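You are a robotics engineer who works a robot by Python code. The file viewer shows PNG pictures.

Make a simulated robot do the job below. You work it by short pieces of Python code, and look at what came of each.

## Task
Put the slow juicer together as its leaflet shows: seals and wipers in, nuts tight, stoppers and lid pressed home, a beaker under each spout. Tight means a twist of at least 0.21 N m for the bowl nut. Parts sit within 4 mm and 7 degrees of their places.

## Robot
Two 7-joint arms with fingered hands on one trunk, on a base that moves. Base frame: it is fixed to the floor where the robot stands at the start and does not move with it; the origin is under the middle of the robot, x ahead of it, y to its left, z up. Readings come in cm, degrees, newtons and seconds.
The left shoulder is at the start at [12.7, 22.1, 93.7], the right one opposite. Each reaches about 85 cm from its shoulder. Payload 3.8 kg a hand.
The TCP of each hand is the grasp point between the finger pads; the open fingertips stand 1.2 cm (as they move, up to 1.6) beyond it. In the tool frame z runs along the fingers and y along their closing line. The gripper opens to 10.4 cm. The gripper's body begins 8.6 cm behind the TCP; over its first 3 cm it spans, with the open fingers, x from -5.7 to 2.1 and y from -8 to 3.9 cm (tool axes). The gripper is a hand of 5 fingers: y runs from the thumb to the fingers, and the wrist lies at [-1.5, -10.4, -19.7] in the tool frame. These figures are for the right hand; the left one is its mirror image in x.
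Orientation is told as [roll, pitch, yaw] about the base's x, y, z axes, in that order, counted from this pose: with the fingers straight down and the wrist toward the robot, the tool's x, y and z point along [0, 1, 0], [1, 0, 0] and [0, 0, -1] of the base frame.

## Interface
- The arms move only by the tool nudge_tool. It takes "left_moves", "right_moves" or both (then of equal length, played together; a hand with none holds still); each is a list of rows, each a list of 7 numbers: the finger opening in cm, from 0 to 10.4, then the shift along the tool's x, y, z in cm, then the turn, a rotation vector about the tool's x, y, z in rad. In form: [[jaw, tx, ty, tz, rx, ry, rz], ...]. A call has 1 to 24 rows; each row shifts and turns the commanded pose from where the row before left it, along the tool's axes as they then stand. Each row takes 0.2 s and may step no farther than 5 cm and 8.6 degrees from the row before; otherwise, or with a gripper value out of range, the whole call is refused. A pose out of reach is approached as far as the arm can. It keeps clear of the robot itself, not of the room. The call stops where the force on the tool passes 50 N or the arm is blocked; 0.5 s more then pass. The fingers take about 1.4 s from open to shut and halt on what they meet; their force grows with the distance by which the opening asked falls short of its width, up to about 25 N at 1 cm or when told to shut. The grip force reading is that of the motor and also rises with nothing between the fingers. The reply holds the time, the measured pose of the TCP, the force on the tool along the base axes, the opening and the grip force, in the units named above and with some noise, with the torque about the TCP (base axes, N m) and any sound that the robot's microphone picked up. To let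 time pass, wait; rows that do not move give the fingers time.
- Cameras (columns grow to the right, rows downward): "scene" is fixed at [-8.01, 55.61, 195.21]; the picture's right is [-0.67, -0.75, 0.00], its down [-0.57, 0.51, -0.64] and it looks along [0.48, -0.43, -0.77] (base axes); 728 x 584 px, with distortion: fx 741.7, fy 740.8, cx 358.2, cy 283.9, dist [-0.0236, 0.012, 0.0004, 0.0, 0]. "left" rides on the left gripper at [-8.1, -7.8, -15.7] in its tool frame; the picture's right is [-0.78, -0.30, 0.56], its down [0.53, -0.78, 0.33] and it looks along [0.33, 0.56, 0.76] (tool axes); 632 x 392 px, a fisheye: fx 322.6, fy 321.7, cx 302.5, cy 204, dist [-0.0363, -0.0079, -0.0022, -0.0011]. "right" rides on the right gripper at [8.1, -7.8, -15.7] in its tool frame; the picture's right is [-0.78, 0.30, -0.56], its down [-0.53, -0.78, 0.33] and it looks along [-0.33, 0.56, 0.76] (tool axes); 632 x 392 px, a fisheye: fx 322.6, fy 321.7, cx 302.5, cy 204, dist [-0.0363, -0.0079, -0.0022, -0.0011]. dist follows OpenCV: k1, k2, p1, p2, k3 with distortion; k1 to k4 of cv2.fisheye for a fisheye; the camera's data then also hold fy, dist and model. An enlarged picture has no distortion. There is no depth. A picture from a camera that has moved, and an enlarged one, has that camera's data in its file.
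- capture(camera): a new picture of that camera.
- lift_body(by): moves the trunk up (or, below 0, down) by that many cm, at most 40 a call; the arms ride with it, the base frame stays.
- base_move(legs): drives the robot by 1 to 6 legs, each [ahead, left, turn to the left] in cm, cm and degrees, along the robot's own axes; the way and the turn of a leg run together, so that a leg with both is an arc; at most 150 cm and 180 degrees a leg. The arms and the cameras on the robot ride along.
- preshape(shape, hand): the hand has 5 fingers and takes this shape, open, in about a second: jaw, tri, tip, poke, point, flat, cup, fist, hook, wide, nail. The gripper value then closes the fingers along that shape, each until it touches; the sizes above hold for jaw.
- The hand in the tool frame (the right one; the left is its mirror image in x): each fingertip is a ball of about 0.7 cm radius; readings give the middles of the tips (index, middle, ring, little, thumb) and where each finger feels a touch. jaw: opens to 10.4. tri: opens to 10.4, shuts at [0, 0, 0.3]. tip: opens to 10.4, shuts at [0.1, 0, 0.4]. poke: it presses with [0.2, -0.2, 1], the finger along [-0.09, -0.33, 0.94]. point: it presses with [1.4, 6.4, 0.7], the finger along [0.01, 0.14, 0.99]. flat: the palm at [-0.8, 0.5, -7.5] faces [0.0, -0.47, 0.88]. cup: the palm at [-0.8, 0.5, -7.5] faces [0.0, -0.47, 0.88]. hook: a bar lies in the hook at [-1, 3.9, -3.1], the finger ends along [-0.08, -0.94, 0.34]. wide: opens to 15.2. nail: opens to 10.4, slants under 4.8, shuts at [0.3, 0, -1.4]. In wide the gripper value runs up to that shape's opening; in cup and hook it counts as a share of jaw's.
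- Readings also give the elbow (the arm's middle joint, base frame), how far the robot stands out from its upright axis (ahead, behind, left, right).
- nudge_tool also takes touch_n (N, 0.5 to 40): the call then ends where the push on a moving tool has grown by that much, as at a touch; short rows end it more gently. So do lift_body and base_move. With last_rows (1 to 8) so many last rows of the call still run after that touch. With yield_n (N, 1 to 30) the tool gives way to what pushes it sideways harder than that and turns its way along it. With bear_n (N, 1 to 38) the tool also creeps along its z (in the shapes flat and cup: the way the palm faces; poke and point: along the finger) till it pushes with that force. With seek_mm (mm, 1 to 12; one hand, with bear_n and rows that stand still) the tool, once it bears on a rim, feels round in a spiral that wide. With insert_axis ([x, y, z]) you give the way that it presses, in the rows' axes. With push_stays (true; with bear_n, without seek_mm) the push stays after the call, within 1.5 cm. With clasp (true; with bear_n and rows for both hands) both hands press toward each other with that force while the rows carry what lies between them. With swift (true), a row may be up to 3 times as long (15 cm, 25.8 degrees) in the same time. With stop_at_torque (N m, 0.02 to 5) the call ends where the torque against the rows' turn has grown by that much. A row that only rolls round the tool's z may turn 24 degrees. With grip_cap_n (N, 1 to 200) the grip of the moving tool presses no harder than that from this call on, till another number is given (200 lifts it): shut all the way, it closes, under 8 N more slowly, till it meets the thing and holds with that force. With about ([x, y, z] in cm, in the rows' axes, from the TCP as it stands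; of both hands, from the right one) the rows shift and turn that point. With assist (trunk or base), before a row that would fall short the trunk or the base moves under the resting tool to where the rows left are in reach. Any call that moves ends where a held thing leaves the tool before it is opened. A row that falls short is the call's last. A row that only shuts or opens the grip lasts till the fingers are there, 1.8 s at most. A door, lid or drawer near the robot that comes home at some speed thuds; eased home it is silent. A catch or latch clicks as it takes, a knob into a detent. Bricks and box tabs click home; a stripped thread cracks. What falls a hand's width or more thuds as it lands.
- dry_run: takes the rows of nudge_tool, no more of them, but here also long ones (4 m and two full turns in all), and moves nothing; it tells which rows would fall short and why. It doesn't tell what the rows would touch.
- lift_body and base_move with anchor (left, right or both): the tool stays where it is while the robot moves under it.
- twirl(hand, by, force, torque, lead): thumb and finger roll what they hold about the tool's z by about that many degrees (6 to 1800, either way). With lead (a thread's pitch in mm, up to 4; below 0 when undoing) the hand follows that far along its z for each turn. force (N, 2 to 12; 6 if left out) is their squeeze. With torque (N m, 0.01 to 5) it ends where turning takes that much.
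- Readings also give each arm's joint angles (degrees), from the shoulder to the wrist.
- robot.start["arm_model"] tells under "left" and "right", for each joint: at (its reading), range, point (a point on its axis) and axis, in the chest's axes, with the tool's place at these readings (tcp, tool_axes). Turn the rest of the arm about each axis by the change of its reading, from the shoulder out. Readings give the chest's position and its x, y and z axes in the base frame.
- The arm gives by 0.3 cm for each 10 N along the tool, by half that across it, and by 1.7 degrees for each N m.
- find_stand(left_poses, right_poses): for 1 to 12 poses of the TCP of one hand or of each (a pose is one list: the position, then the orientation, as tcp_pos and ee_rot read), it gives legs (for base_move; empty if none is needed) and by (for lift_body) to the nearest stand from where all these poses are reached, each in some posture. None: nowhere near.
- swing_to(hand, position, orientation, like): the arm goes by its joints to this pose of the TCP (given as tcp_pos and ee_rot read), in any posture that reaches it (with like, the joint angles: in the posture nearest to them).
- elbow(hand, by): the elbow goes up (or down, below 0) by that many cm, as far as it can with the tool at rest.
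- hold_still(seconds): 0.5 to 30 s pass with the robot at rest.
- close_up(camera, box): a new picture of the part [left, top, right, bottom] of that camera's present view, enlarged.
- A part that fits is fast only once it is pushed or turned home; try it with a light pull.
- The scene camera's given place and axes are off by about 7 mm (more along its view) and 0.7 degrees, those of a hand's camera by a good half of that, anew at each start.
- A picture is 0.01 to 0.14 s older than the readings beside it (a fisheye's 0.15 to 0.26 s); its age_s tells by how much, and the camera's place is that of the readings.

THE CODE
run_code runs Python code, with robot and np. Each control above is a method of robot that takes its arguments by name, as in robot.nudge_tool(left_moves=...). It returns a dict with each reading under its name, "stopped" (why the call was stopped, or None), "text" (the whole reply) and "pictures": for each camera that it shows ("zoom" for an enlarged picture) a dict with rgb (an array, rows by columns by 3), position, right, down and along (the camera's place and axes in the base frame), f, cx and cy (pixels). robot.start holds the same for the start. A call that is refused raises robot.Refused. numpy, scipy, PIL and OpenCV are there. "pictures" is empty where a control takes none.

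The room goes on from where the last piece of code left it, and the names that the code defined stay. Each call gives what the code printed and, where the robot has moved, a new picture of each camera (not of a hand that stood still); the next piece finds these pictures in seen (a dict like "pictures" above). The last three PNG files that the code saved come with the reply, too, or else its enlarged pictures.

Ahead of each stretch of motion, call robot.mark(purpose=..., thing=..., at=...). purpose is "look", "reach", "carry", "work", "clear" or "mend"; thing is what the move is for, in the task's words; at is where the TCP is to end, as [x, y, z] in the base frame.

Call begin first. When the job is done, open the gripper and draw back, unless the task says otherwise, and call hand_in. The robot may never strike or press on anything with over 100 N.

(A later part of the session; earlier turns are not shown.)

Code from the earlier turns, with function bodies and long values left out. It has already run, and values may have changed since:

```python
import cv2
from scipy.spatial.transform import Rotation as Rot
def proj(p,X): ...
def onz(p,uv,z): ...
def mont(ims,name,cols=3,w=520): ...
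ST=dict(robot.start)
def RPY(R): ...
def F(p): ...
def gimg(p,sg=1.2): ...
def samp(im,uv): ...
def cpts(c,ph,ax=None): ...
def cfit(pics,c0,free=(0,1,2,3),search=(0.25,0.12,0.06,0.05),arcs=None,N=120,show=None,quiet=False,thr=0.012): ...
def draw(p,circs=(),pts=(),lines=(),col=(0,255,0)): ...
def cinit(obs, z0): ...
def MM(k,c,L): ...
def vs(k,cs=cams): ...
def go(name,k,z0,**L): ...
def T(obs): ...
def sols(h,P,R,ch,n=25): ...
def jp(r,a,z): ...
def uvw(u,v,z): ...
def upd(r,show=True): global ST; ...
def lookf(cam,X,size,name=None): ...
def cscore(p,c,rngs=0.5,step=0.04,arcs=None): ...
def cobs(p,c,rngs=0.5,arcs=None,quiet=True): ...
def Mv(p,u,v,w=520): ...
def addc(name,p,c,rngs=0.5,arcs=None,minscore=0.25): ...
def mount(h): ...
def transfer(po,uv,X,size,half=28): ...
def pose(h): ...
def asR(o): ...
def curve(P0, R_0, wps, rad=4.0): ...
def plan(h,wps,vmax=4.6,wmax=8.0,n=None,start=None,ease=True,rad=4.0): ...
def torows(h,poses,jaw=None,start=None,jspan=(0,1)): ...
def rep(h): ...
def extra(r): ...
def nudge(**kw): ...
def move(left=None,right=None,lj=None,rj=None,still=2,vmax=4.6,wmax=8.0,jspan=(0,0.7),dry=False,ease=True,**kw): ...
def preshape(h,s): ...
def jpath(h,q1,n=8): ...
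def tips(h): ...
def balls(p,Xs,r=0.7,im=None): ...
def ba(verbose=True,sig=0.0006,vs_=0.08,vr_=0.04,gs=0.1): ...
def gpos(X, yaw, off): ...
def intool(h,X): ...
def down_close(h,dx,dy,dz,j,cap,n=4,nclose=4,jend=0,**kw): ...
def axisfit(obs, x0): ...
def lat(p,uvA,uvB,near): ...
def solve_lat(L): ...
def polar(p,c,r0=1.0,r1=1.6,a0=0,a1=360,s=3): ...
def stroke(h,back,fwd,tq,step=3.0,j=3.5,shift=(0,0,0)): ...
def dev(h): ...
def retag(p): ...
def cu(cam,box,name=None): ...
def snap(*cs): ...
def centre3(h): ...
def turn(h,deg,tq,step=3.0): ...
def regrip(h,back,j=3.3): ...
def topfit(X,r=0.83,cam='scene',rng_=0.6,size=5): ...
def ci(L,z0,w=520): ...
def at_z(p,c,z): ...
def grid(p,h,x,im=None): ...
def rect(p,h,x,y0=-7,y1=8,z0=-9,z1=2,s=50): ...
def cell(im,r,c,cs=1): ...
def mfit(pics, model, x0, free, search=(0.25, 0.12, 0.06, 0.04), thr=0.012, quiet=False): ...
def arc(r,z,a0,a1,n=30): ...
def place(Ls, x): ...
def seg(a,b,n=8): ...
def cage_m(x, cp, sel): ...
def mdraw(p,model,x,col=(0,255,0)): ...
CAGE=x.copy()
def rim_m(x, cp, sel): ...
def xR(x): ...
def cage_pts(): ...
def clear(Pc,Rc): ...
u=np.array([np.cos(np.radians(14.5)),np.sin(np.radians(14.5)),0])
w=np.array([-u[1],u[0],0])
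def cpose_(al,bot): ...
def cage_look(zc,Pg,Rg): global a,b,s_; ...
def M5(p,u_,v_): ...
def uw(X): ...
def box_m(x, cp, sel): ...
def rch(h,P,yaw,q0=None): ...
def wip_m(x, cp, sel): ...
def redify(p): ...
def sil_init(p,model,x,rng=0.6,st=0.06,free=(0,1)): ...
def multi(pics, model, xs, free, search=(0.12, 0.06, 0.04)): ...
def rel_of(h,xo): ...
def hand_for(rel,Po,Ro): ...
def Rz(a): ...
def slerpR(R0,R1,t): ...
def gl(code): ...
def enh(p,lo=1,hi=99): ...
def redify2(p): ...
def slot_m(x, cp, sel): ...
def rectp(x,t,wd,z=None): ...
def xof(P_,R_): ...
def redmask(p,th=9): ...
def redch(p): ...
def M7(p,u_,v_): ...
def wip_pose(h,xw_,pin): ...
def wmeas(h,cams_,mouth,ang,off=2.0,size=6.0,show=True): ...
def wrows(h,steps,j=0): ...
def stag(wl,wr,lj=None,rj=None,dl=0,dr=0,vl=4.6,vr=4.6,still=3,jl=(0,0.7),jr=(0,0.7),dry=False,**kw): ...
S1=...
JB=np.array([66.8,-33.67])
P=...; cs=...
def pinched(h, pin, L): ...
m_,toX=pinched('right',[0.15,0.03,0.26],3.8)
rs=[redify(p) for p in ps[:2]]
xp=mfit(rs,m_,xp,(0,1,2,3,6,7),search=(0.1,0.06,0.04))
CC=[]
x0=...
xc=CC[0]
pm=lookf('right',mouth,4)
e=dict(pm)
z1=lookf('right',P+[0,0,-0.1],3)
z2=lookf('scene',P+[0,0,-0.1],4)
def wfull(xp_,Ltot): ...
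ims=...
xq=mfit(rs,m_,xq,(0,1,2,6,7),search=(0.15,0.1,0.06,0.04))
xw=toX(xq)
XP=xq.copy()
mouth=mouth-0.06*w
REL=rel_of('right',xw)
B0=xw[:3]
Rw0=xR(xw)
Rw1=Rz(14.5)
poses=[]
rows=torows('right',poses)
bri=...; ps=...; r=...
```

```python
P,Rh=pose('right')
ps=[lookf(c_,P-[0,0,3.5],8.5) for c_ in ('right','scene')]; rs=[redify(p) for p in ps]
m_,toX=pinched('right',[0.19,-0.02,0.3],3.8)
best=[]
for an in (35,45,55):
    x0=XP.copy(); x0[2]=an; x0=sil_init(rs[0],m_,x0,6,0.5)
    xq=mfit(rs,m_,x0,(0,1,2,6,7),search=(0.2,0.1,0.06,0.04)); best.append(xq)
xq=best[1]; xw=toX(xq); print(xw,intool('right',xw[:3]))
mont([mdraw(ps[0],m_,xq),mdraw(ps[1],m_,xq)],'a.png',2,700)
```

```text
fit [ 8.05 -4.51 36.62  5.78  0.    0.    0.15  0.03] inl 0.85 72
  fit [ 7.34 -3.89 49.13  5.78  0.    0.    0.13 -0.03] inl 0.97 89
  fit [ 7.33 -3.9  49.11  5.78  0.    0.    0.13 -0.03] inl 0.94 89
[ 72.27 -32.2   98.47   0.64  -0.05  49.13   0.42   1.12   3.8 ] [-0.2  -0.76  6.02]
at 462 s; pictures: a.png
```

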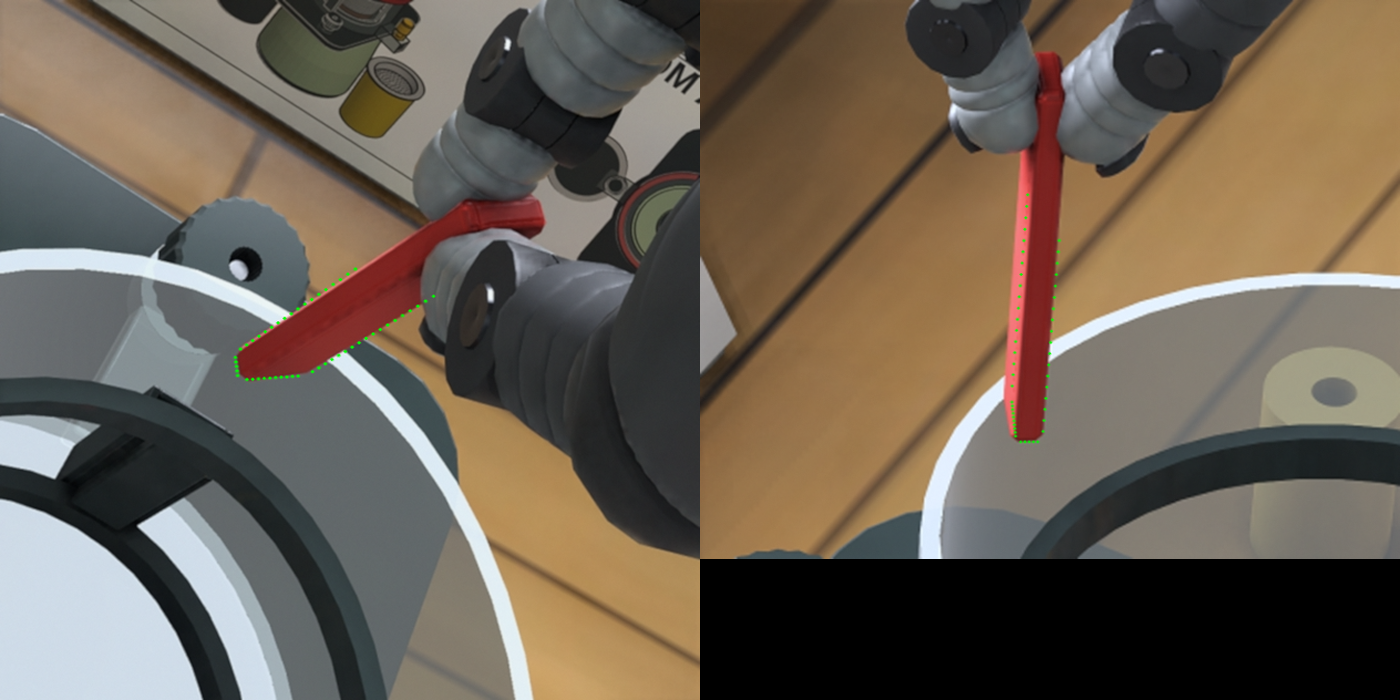

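```python
def wfit(h,x0,pin,cams_=None,angs=None):
    global m_,toX,ps,rs
    cams_=cams_ or (h,'scene'); snap(*cams_); P,Rh=pose(h)
    ps=[lookf(c_,P-[0,0,3.5],8.5) for c_ in cams_]; rs=[redify(p) for p in ps]
    m_,toX=pinched(h,pin,3.8); res=[]
    for an in (angs or [x0[2]+d for d in (-24,-12,0,12)]):
        x1=x0.copy(); x1[2]=an; x1=sil_init(rs[0],m_,x1,4,0.5)
        x1=mfit(rs,m_,x1,(0,1,2,6,7),search=(0.2,0.1,0.06,0.04),quiet=True); sc=0
        for q in rs:
            f_=F(q); G=gimg(q); gx=cv2.GaussianBlur(np.linalg.norm(np.dstack(np.gradient(G,axis=(0,1))),axis=2).astype(np.float32),(0,0),1.5); uv=proj(f_,np.concatenate(m_(x1,f_['position'],None)[0])).astype(np.float32)
            sc+=cv2.remap(gx,uv[:,0][None].copy(),uv[:,1][None].copy(),1).mean()
        res.append((sc,x1))
    res.sort(key=lambda t:-t[0]); x1=res[0][1]; print([(round(float(s),3),round(float(x_[2]),1)) for s,x_ in res]); print(np.round(x1,2),np.round(toX(x1)[:6],2))
    return x1
r=upd(robot.hold_still(seconds=2.0)); rep('right'); print(ST['right_fingertips'])
xq=wfit('right',xq,[0.19,-0.02,0.3])
mont([mdraw(ps[0],m_,xq),mdraw(ps[1],m_,xq)],'a.png',2,700)
```

```text
t 464.2 stopped: None
right P [ 72.32 -32.47 104.48] rpy [4.4, -7.6, 20.1] F [-0.1, -0.3, 0.4] T [-0.04, 0.04, -0.04] open 0.27 grip 14.4 {'right_touch': [[0.43, 0.24, 0.26], None, None, None, [0.32, -0.33, 0.32]]} q [ 73  50 -48 102  65 -72  24]
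[[0.37, 0.55, 0.44], [-0.87, -0.22, -5.93], [-2.46, -0.42, -6.54], [-3.7, -0.64, -6.99], [0.24, -0.83, 0.3]]
[(0.799, 19.5), (0.799, 19.7), (0.474, 36.9), (0.437, 60.0)]
[ 5.31  1.8  19.51  5.78  0.    0.    0.19  0.01] [ 72.26 -31.6   98.45   6.58   0.01  19.4 ]
at 464 s; pictures: scene, a.png
```

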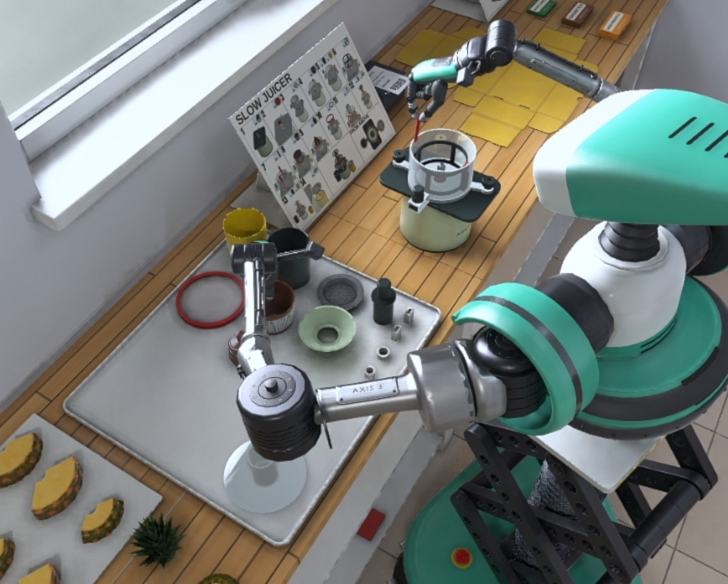

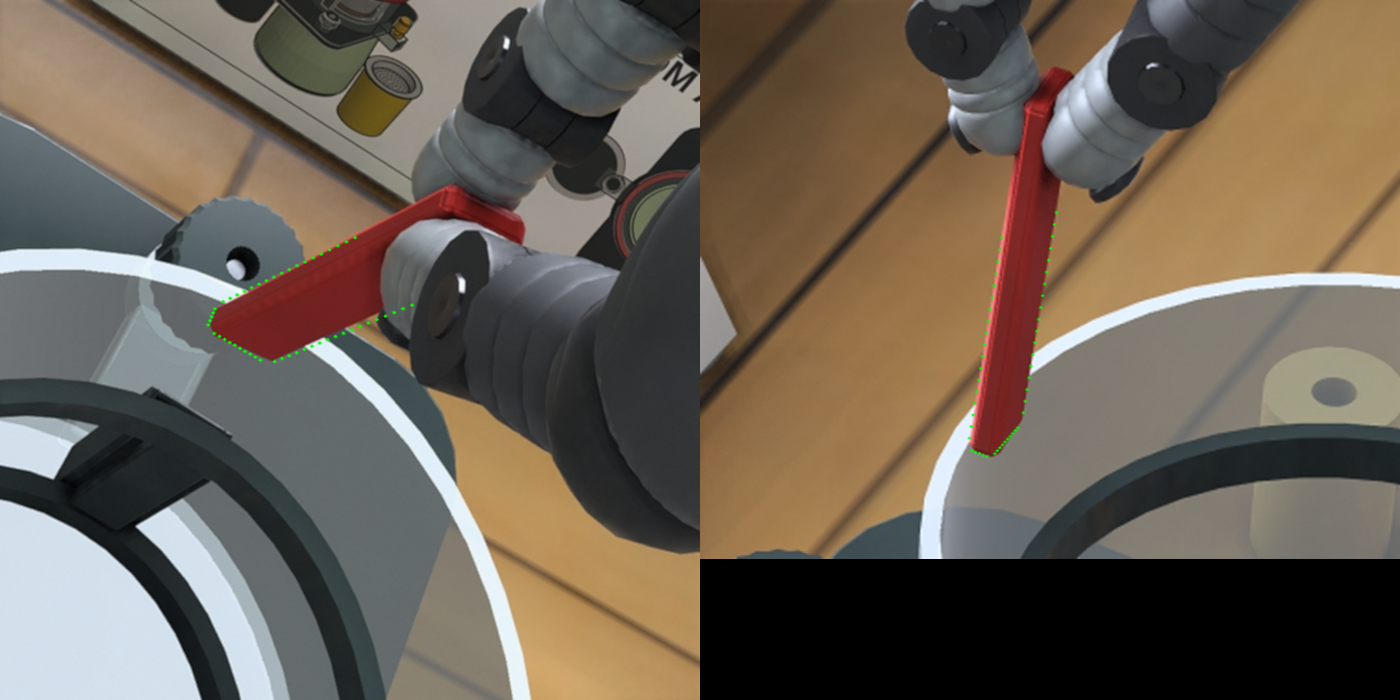

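```python
def pinof(h):
    t_=ST.get(h+'_touch'); f_=ST[h+'_fingertips']; return list((np.array(f_[0])+np.array(f_[4]))/2+[0.03,0.08,-0.03])
ims=[]
for i in range(5):
    r=upd(robot.hold_still(seconds=0.7),False); print('t',r['t'],ST['right_fingertips'][0],ST['right_fingertips'][4],ST['right_finger_force'],ST['right_opening'])
    xq=wfit('right',xq,pinof('right'),angs=[0,12,24,36,48]); ims.append(mdraw(ps[0],m_,xq))
mont(ims,'a.png',5,380)
```

```text
t 464.9 [0.37, 0.55, 0.44] [0.24, -0.83, 0.3] 14.3 0.27
[(0.878, 19.9), (0.878, 19.9), (0.875, 19.9), (0.871, 19.8), (0.45, 42.2)]
[ 4.82  0.08 19.93  5.78  0.    0.    0.2  -0.03] [ 72.29 -31.62  98.41   5.14  -1.06  19.82]
t 465.6 [0.37, 0.55, 0.44] [0.24, -0.83, 0.3] 14.1 0.27
[(0.876, 20.0), (0.871, 19.8), (0.871, 19.8), (0.86, 19.6), (0.443, 42.7)]
[ 4.81  0.1  19.97  5.78  0.    0.    0.2  -0.03] [ 72.29 -31.62  98.41   5.16  -1.07  19.87]
t 466.3 [0.37, 0.55, 0.44] [0.24, -0.83, 0.3] 14.4 0.27
[(0.876, 19.9), (0.874, 19.8), (0.871, 19.8), (0.869, 19.8), (0.445, 42.9)]
[ 4.81  0.08 19.92  5.78  0.    0.    0.2  -0.03] [ 72.29 -31.62  98.41   5.14  -1.07  19.82]
t 467.0 [0.37, 0.55, 0.44] [0.33, -0.76, 0.28] 13.8 0.28
[(0.935, 17.0), (0.934, 16.9), (0.931, 16.8), (0.931, 16.8), (0.472, 41.8)]
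[ 4.89  0.22 17.01  5.78  0.    0.    0.18 -0.02] [ 72.29 -31.56  98.42   5.25  -0.94  16.91]
t 467.7 [0.37, 0.55, 0.44] [0.33, -0.76, 0.28] 13.9 0.28
[(0.948, 16.8), (0.948, 16.7), (0.947, 16.7), (0.947, 16.7), (0.461, 42.2)]
[ 4.91  0.29 16.78  5.78  0.    0.    0.18 -0.03] [ 72.29 -31.55  98.42   5.3   -0.9   16.68]
at 468 s; pictures: scene, a.png
```

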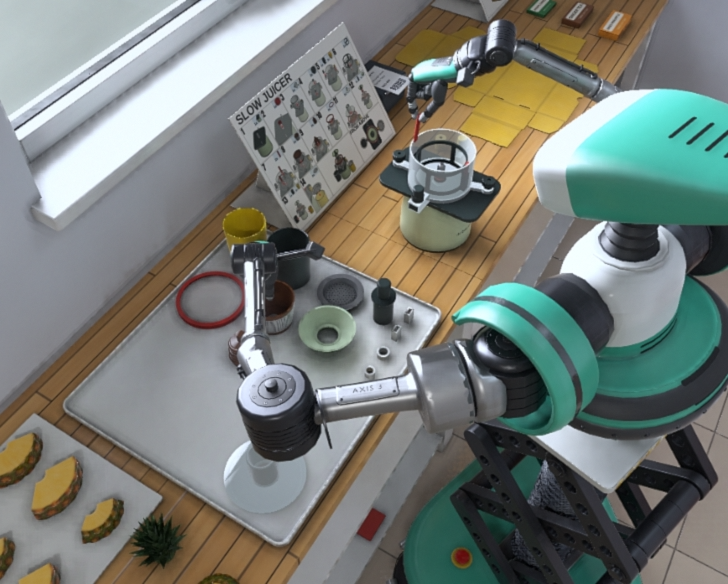

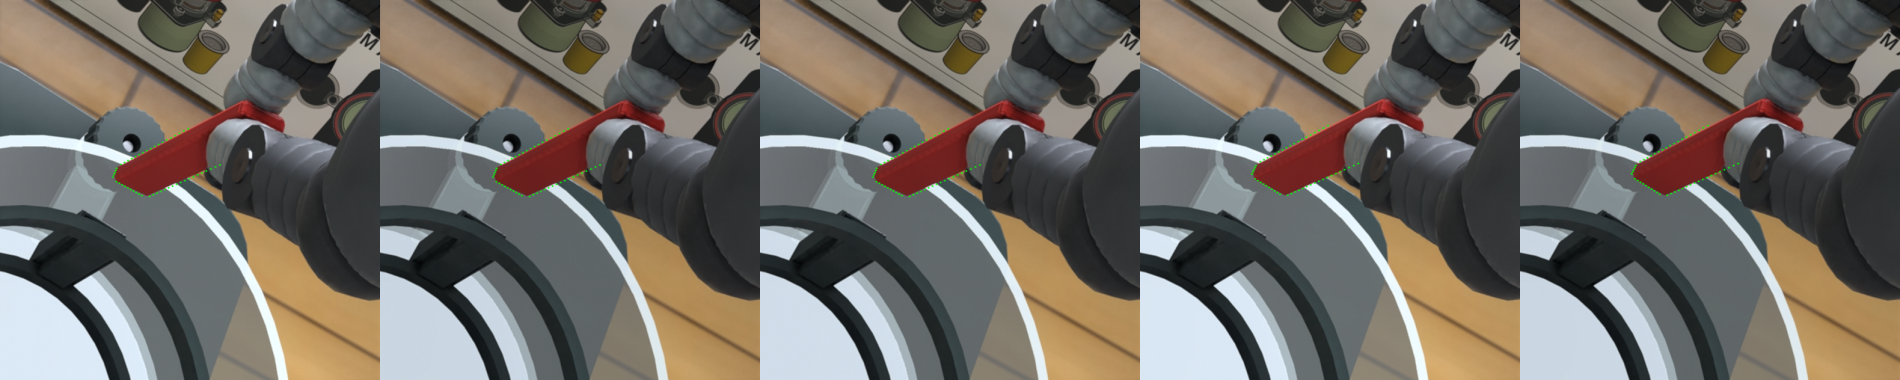

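```python
def cagefit(c_,ang=14.3):
    p=lookf(c_,[JB[0],JB[1],95],17)
    xr=mfit([p],rim_m,[JB[0],JB[1],98.55,0,0,0,6.6,6.29],(0,1,2),search=(0.25,0.12,0.06,0.04),quiet=True)
    x0=CAGE.copy(); x0[:6]=[xr[0],xr[1],xr[2]-1.85,0,0,ang]
    xc_=mfit([p],cage_m,x0,(0,1,5),search=(0.2,0.12,0.06,0.04),quiet=True); print(c_,'rim',np.round(xr[:3],2),'cage',np.round(xc_[[0,1,2,5]],2)); return xr,xc_,p
def farslot_m(x,cp,sel):
    t,wd=0.42,0.78
    L=[seg([t,-wd+.08,0],[t,wd-.08,0],14),seg([t,wd,-0.05],[t,wd,-0.5],5),seg([t-0.02,-wd,0],[t-0.2,-wd,0],3)]
    if x[6]>0: L.append(seg([t,wd,-0.5],[t,wd,-1.2],5))
    return place(L,x),0
xrR,xcR,pR=cagefit('right'); xrS,xcS,pS=cagefit('scene')
mR=xcR[:3]+Rz(xcR[5])@[5.68,0,-1.81]; mS=xcS[:3]+Rz(xcS[5])@[5.68,0,-1.81]
zR=lookf('right',mR,3.5); zS=lookf('scene',mS,4)
print(mR,mS)
mont([bri(zR,2),draw(bri(zR,2),lines=[rectp(np.r_[mR,0,0,xcR[5]],0.84,1.56)]),bri(zS,2),draw(bri(zS,2),lines=[rectp(np.r_[mS,0,0,xcS[5]],0.84,1.56)])],'a.png',2,700)
```

```text
right rim [ 66.66 -33.69  98.5 ] cage [ 66.74 -33.68  96.65  13.8 ]
scene rim [ 66.77 -33.66  98.58] cage [ 66.79 -33.6   96.73  13.63]
[ 72.25 -32.32  94.84] [ 72.31 -32.26  94.92]
at 468 s; pictures: a.png
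```

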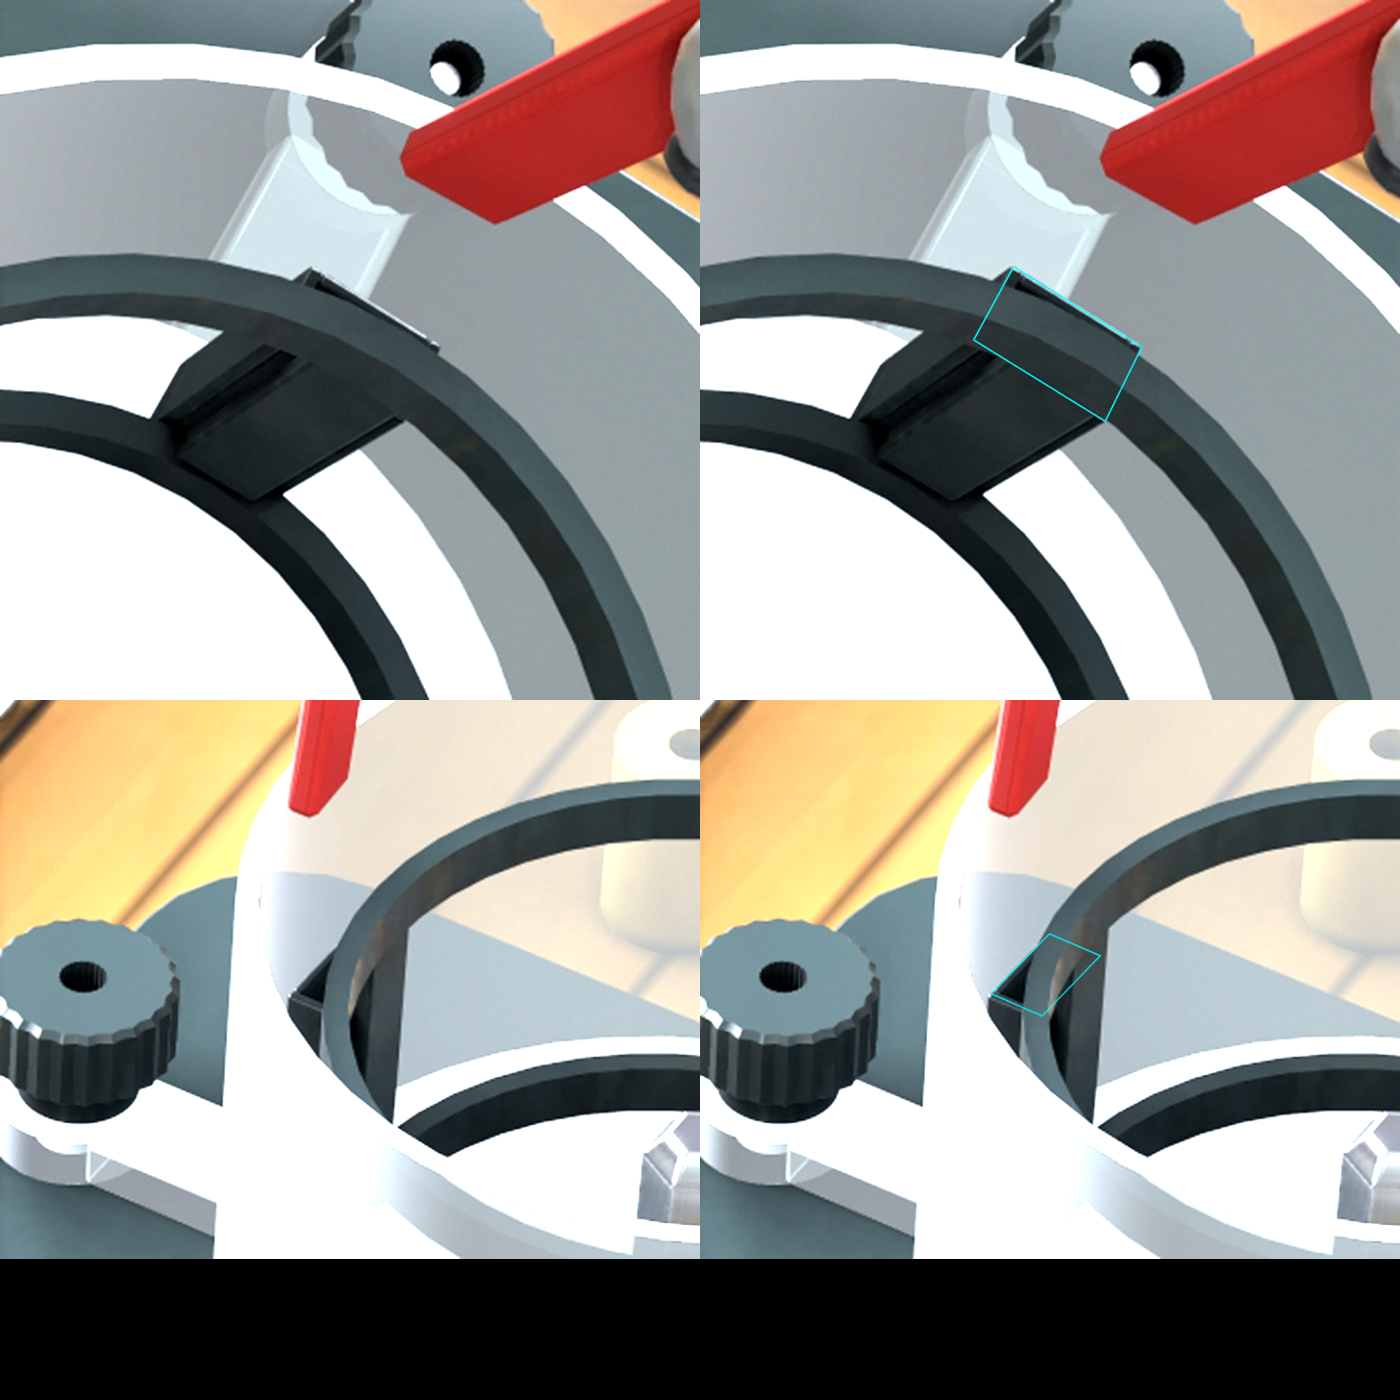

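```python
xw=toX(xq); mouth=mR.copy(); REL=rel_of('right',xw); B0=xw[:3]; Rw0=xR(xw); Rw1=Rz(13.8); poses=[]
for t,z in [(0.25,98.42),(0.6,98.35),(0.9,98.15),(1,97.8),(1,97.3),(1,96.8),(1,96.3),(1,95.85),(1,95.5),(1,95.35)]:
    B=B0+(mouth-B0)*t; B[2]=z; poses.append(hand_for(REL,B,slerpR(Rw0,Rw1,t)))
print(poses[-1][0],RPY(poses[-1][1])); rows=torows('right',poses)
robot.mark(purpose='carry',thing='wiper',at=list(map(float,poses[-1][0])))
r=nudge(right_moves=rows+[[0]*7]*4,touch_n=2.5); print(ST['right_fingertips'])
xq[2]=14
snap('right','scene')
P,Rh=pose('right')
ps=[lookf(c_,P-[0,0,3.5],8.5) for c_ in ('right','scene')]
mont(ps,'a.png',2,700)
```

```text
[ 72.36 -32.68 101.46] [-0.29 -4.91 17.73]
t 470.6 stopped: None
   | left_mean force: [-0.19, 0.25, 0.23]
   | right_mean force: [-0.06, -0.09, 0.03]
   | right_touch: [[0.41, 0.19, 0.29], -, -, -, [0.39, -0.35, 0.25]]
   | right joints allow a turn about the tool's z of: [160.0, -120.0]
right P [ 72.62 -32.64 101.42] rpy [-0.1, -5.1, 17.6] F [0.0, -0.1, 0.2] T [0.03, -0.01, -0.01] open 0.28 grip 14.1 {'right_touch': [[0.41, 0.19, 0.29], None, None, None, [0.39, -0.35, 0.25]]} q [ 72  49 -52 102  58 -74  27]
[[0.37, 0.55, 0.44], [-0.87, -0.22, -5.93], [-2.46, -0.42, -6.54], [-3.7, -0.64, -6.99], [0.33, -0.76, 0.28]]
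at 471 s; pictures: scene, right, a.png
```

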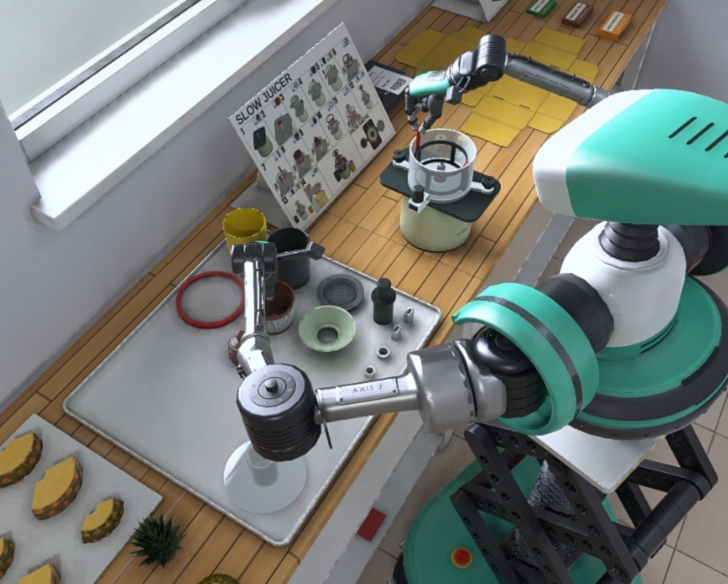

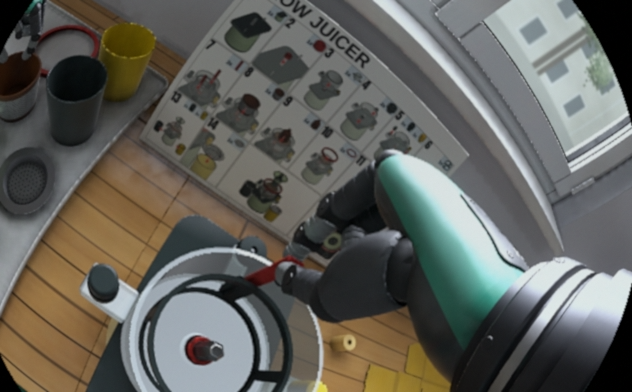

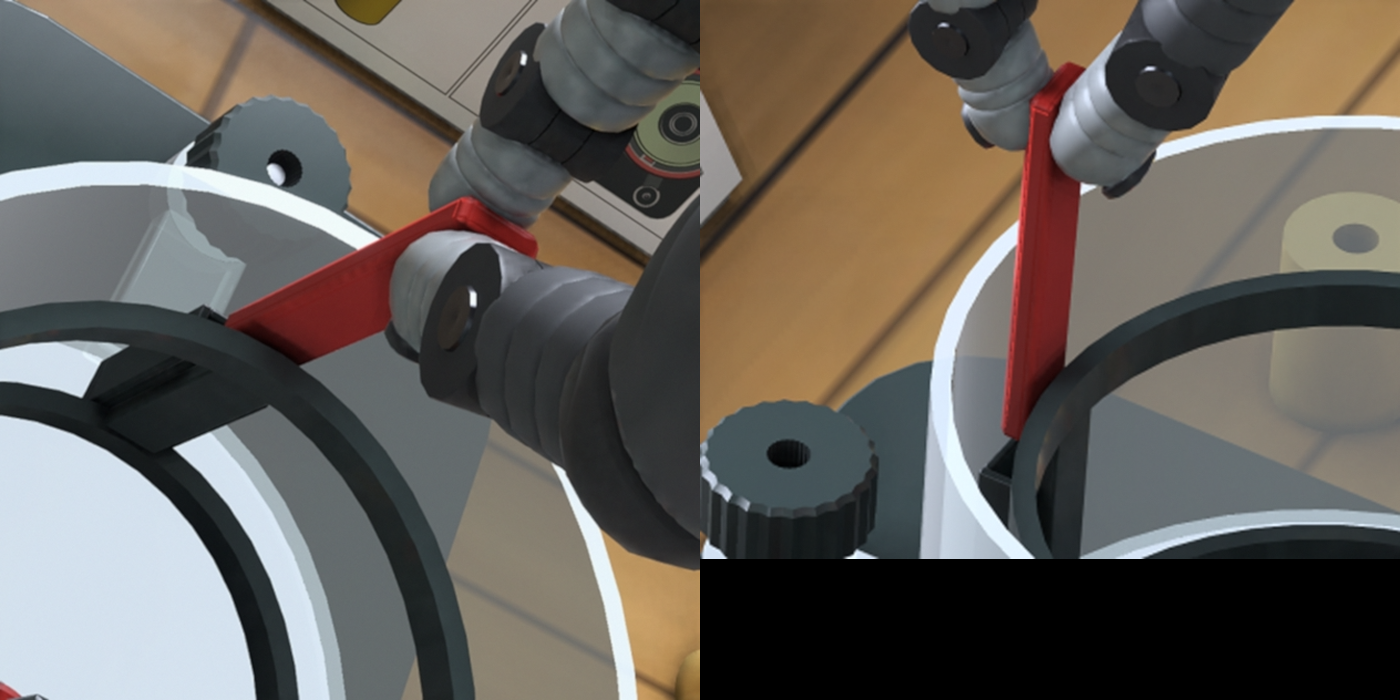

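```python
m_,toX=pinched('right',pinof('right'),3.8); rs=[redify(p) for p in ps]
xq[2]=13.7; xw=toX(xq); print(np.round(xw[:6],2))
xq2=mfit(rs,m_,xq,(6,7),search=(0.25,0.12,0.06))
xrR,xcR,pR=cagefit('right'); xrS,xcS,pS=cagefit('scene')
mR=xcR[:3]+Rz(xcR[5])@[5.68,0,-1.81]; mS=xcS[:3]+Rz(xcS[5])@[5.68,0,-1.81]+[0.04,0.02,0]
d=xw[:3]-mR; print('right: u %.2f w %.2f z %.2f'%(d@u,d@w,d[2]))
xs=xw.copy(); xs[:2]+=xq2[6:8]; mS2=onz(F(ps[1]),proj(F(ps[1]),mS)[0],mR[2]); d=xs[:3]-mS2; print('scene: u %.2f w %.2f z %.2f'%(d@u,d@w,d[2]))
zR=lookf('right',mR+[0,0,1],4); zS=lookf('scene',mS+[0,0,1],4)
def ov(p,xw_,m,ang): 
    e=bri(p,1.8); e['rgb']=mdraw(e,wip_m,xw_,(255,255,0)); return draw(e,lines=[rectp(np.r_[m,0,0,ang],0.84,1.56),rectp(xw_,0.42,1.13,m[2])])
mont([ov(zR,xw,mR,xcR[5]),ov(zS,xs,mS2,xcS[5]),mdraw(ps[0],m_,xq2),mdraw(ps[1],m_,xq2)],'a.png',2,700)
```

```text
[ 72.52 -32.25  95.31   0.24  -0.13  13.7 ]
  fit [ 4.91  0.29 13.7   5.78  0.    0.    0.03 -0.2 ] inl 0.80 75
right rim [ 66.93 -33.63  98.4 ] cage [ 67.01 -33.61  96.55  15.1 ]
scene rim [ 66.76 -33.65  98.6 ] cage [ 66.78 -33.59  96.75  13.64]
right: u -0.01 w -0.12 z 0.57
scene: u 0.03 w -0.05 z 0.57
at 471 s; pictures: a.png
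```

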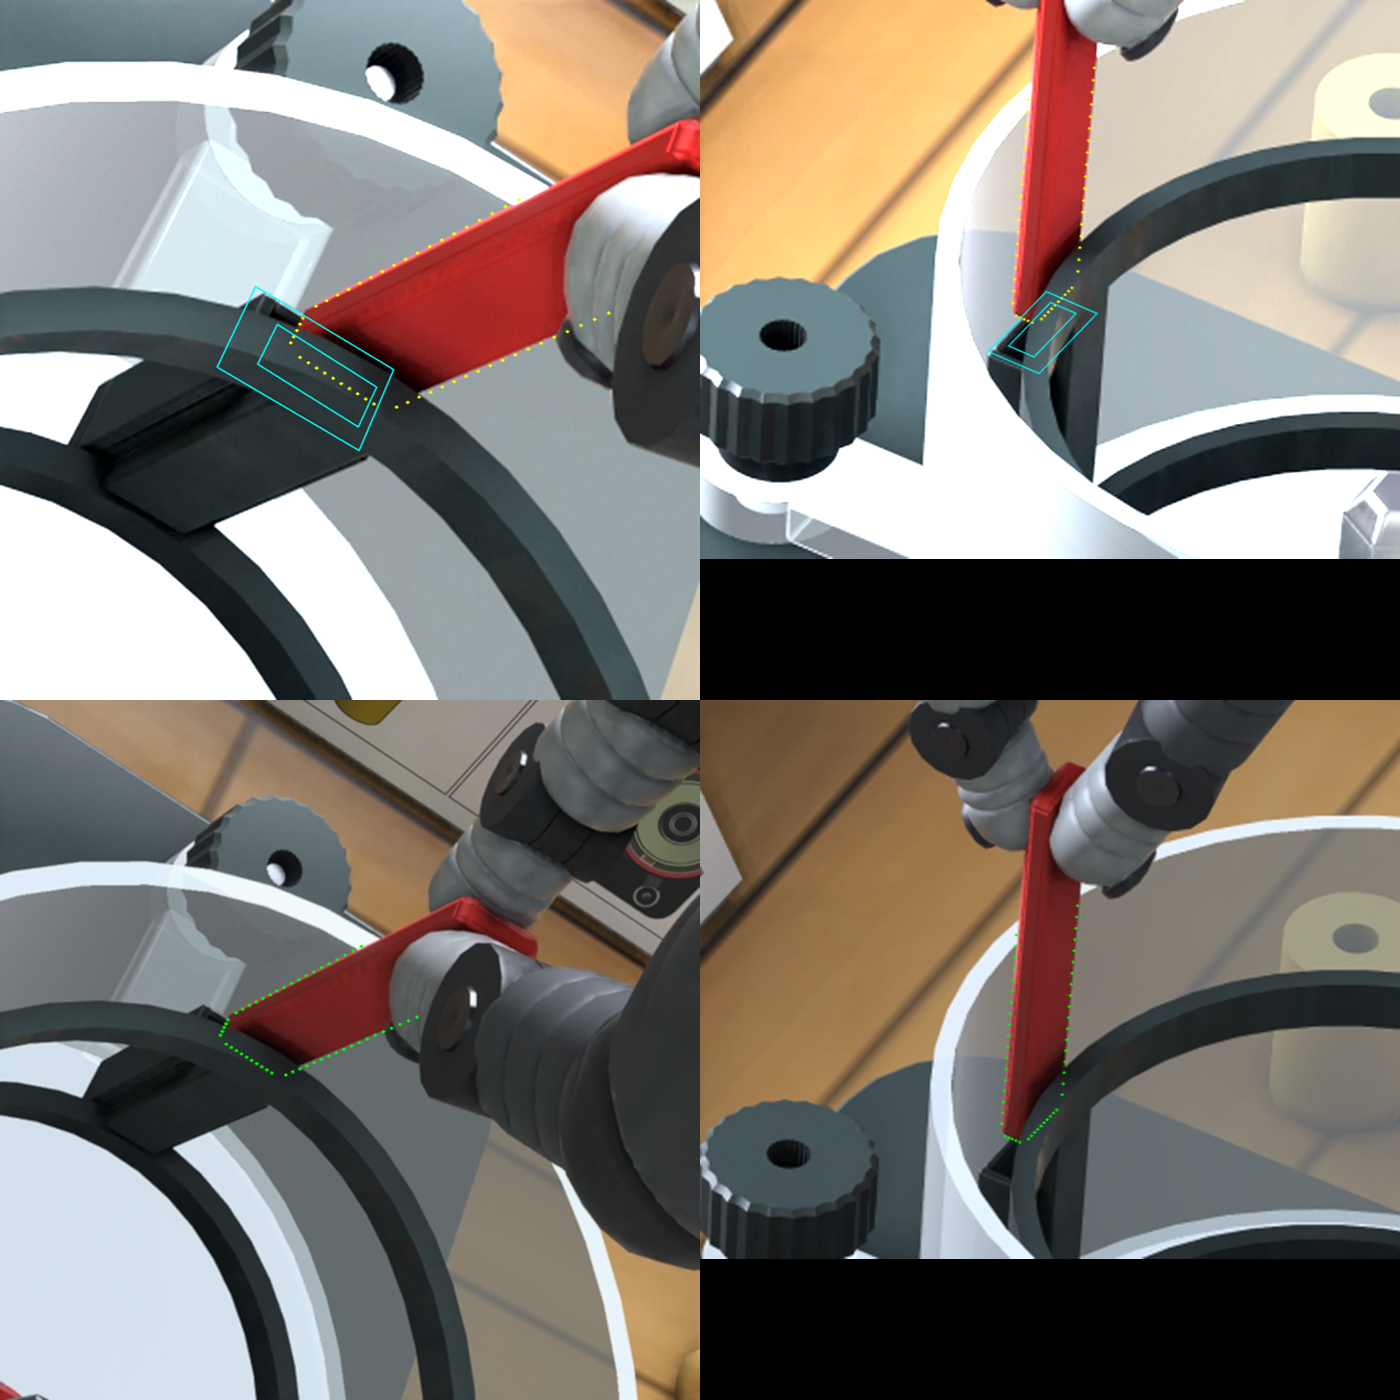

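```python
P,_=pose('right')
robot.mark(purpose='work',thing='wiper',at=[P[0],P[1]+0.04,99.85])
r=nudge(right_moves=wrows('right',[0.04*w+[0,0,-0.12],[0,0,-0.16],[0,0,-0.14],[0,0,-0.12],[0,0,-0.15],[0,0,-0.22],[0,0,-0.25],[0,0,-0.25],[0,0,-0.14],[0,0,0],[0,0,0],[0,0,0]]),touch_n=1.5)
print(ST['right_fingertips'])
snap('right','scene')
mont([bri(lookf('right',mR+[0,0,2],6),1.6),bri(lookf('scene',mS+[0,0,2],7),1.6)],'a.png',2,700)
```

```text
t 473.4 stopped: None
   | left_mean force: [-0.11, 0.0, -0.07]
   | right_mean force: [0.2, 0.02, -0.07]
   | right_touch: [[0.43, 0.21, 0.22], -, -, -, [0.36, -0.29, 0.34]]
   | right joints allow a turn about the tool's z of: [160.0, -120.0]
right P [ 72.5  -32.67  99.98] rpy [-0.1, -5.1, 17.6] F [-0.4, 0.1, -0.2] T [-0.01, -0.01, -0.01] open 0.27 grip 14.3 {'right_touch': [[0.43, 0.21, 0.22], None, None, None, [0.36, -0.29, 0.34]]} q [ 70  49 -52 103  57 -72  27]
[[0.37, 0.55, 0.44], [-0.87, -0.22, -5.93], [-2.46, -0.42, -6.54], [-3.7, -0.64, -6.99], [0.33, -0.76, 0.28]]
at 473 s; pictures: scene, right, a.png
```

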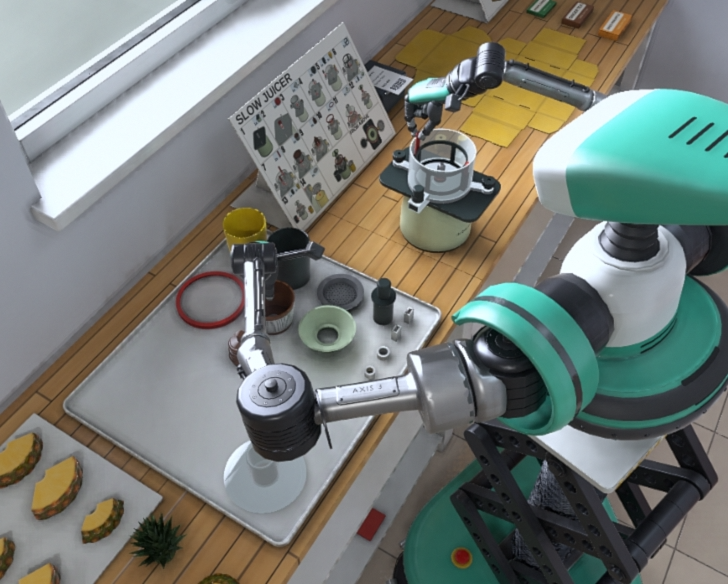

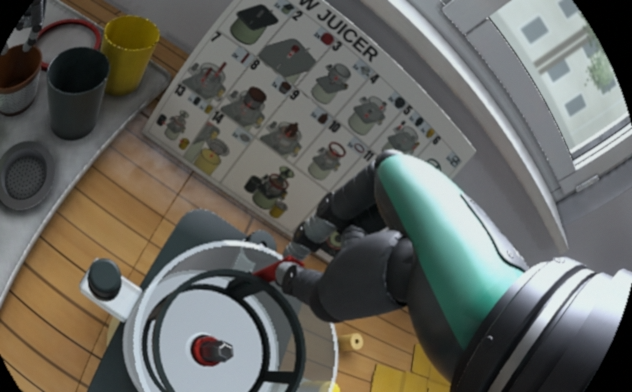

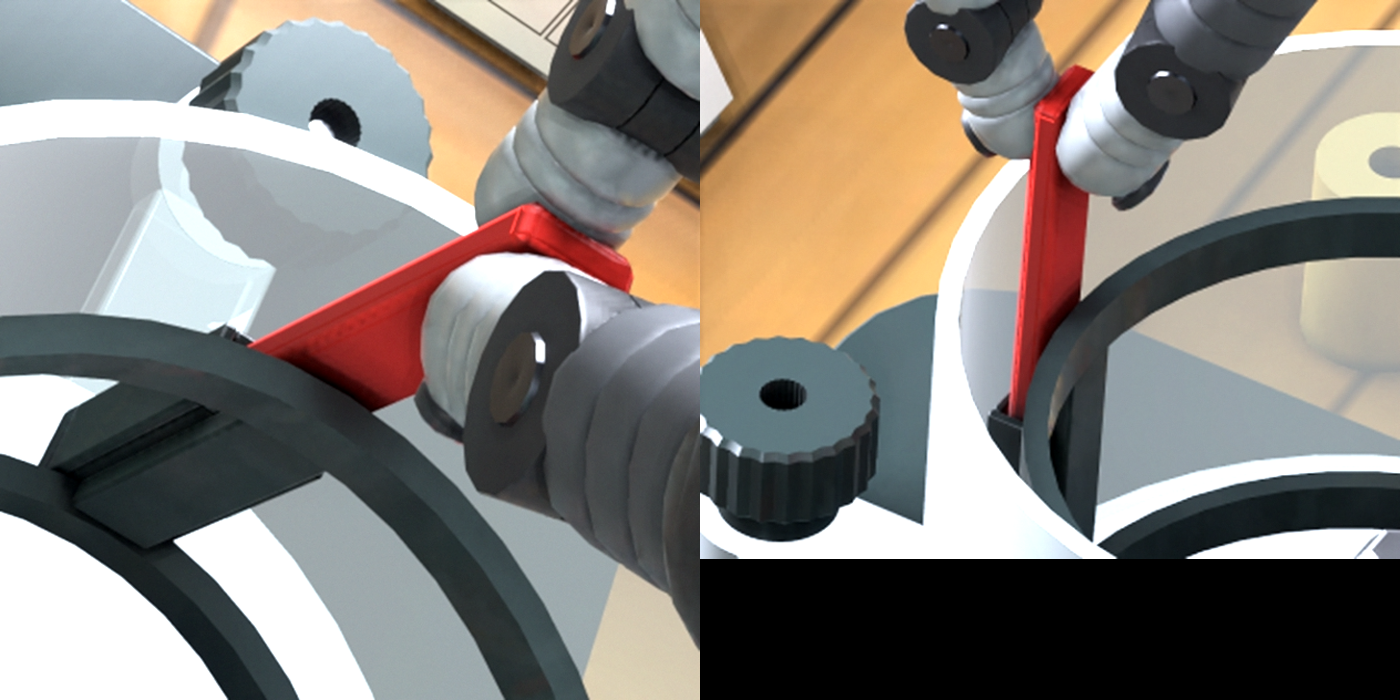

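```python
robot.mark(purpose='clear',thing='wiper',at=list(ST['right_tcp_pos']))
r=nudge(right_moves=[[1.5,0,0,0,0,0,0]]*3)
snap()
pr=lookf('right',mR+[0,0,2],6); pS=lookf('scene',[JB[0],JB[1],95],17)
def str_m(x,cp,sel):
    # x: top centre X,Y,Z,rx,ry,0,Ro,Ri,H,Rh,Rb,floor
    if sel is None: sel=np.degrees(np.arctan2(cp[1]-x[1],cp[0]-x[0]))
    a_=sel; L=[arc(x[6],0,a_+60,a_+300,60),arc(x[7],0,0,355,72)]
    if x[9]>0: L+=[arc(x[9],-x[8]+x[11],a_-80,a_+80,16),arc(x[9],-x[8],a_+100,a_+260,16)]
    if x[10]>0: L+=[arc(x[10],-x[8],a_-35,a_+35,20)]
    return place(L,x),sel
ls=lookf('left',[70.25,8.8,80],15)
xs=mfit([ls],str_m,[70.25,8.83,83.3,0,0,0,4.73,4.42,6.85,1.33,3.7,0.3],(0,1,7,9,10),search=(0.3,0.15,0.08,0.05))
xs=mfit([ls,S1['str_r']],str_m,xs,(0,1,2,6,7,8,9,10),search=(0.15,0.08,0.05))
xs=mfit([ls],str_m,xs,(0,1,2,7,8,9,10),search=(0.08,0.05))
mont([bri(pr,1.5),pS,mdraw(ls,str_m,xs),mdraw(S1['str_r'],str_m,xs)],'a.png',2,700)
```

```text
t 475.3 stopped: None
   | left_mean force: [0.18, 0.12, -0.17]
   | right_mean force: [-0.02, -0.07, -0.22]
   | right joints allow a turn about the tool's z of: [160.0, -120.0]
right P [ 72.5  -32.66  99.99] rpy [-0.1, -5.1, 17.6] F [0.3, -0.4, -0.2] T [0.04, 0.02, 0.0] open 1.6 grip 0.0 {} q [ 70  49 -52 103  57 -72  27]
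  fit [70.3   8.86 83.3   0.    0.    0.    4.73  4.48  6.85  1.35  3.73  0.3 ] inl 0.67 159
  fit [70.37  8.88 83.18  0.    0.    0.    4.82  4.51  6.77  1.37  3.79  0.3 ] inl 0.84 244
  fit [70.37  8.88 83.18  0.    0.    0.    4.82  4.51  6.79  1.37  3.78  0.3 ] inl 0.96 170
at 475 s; pictures: scene, right, a.png
```

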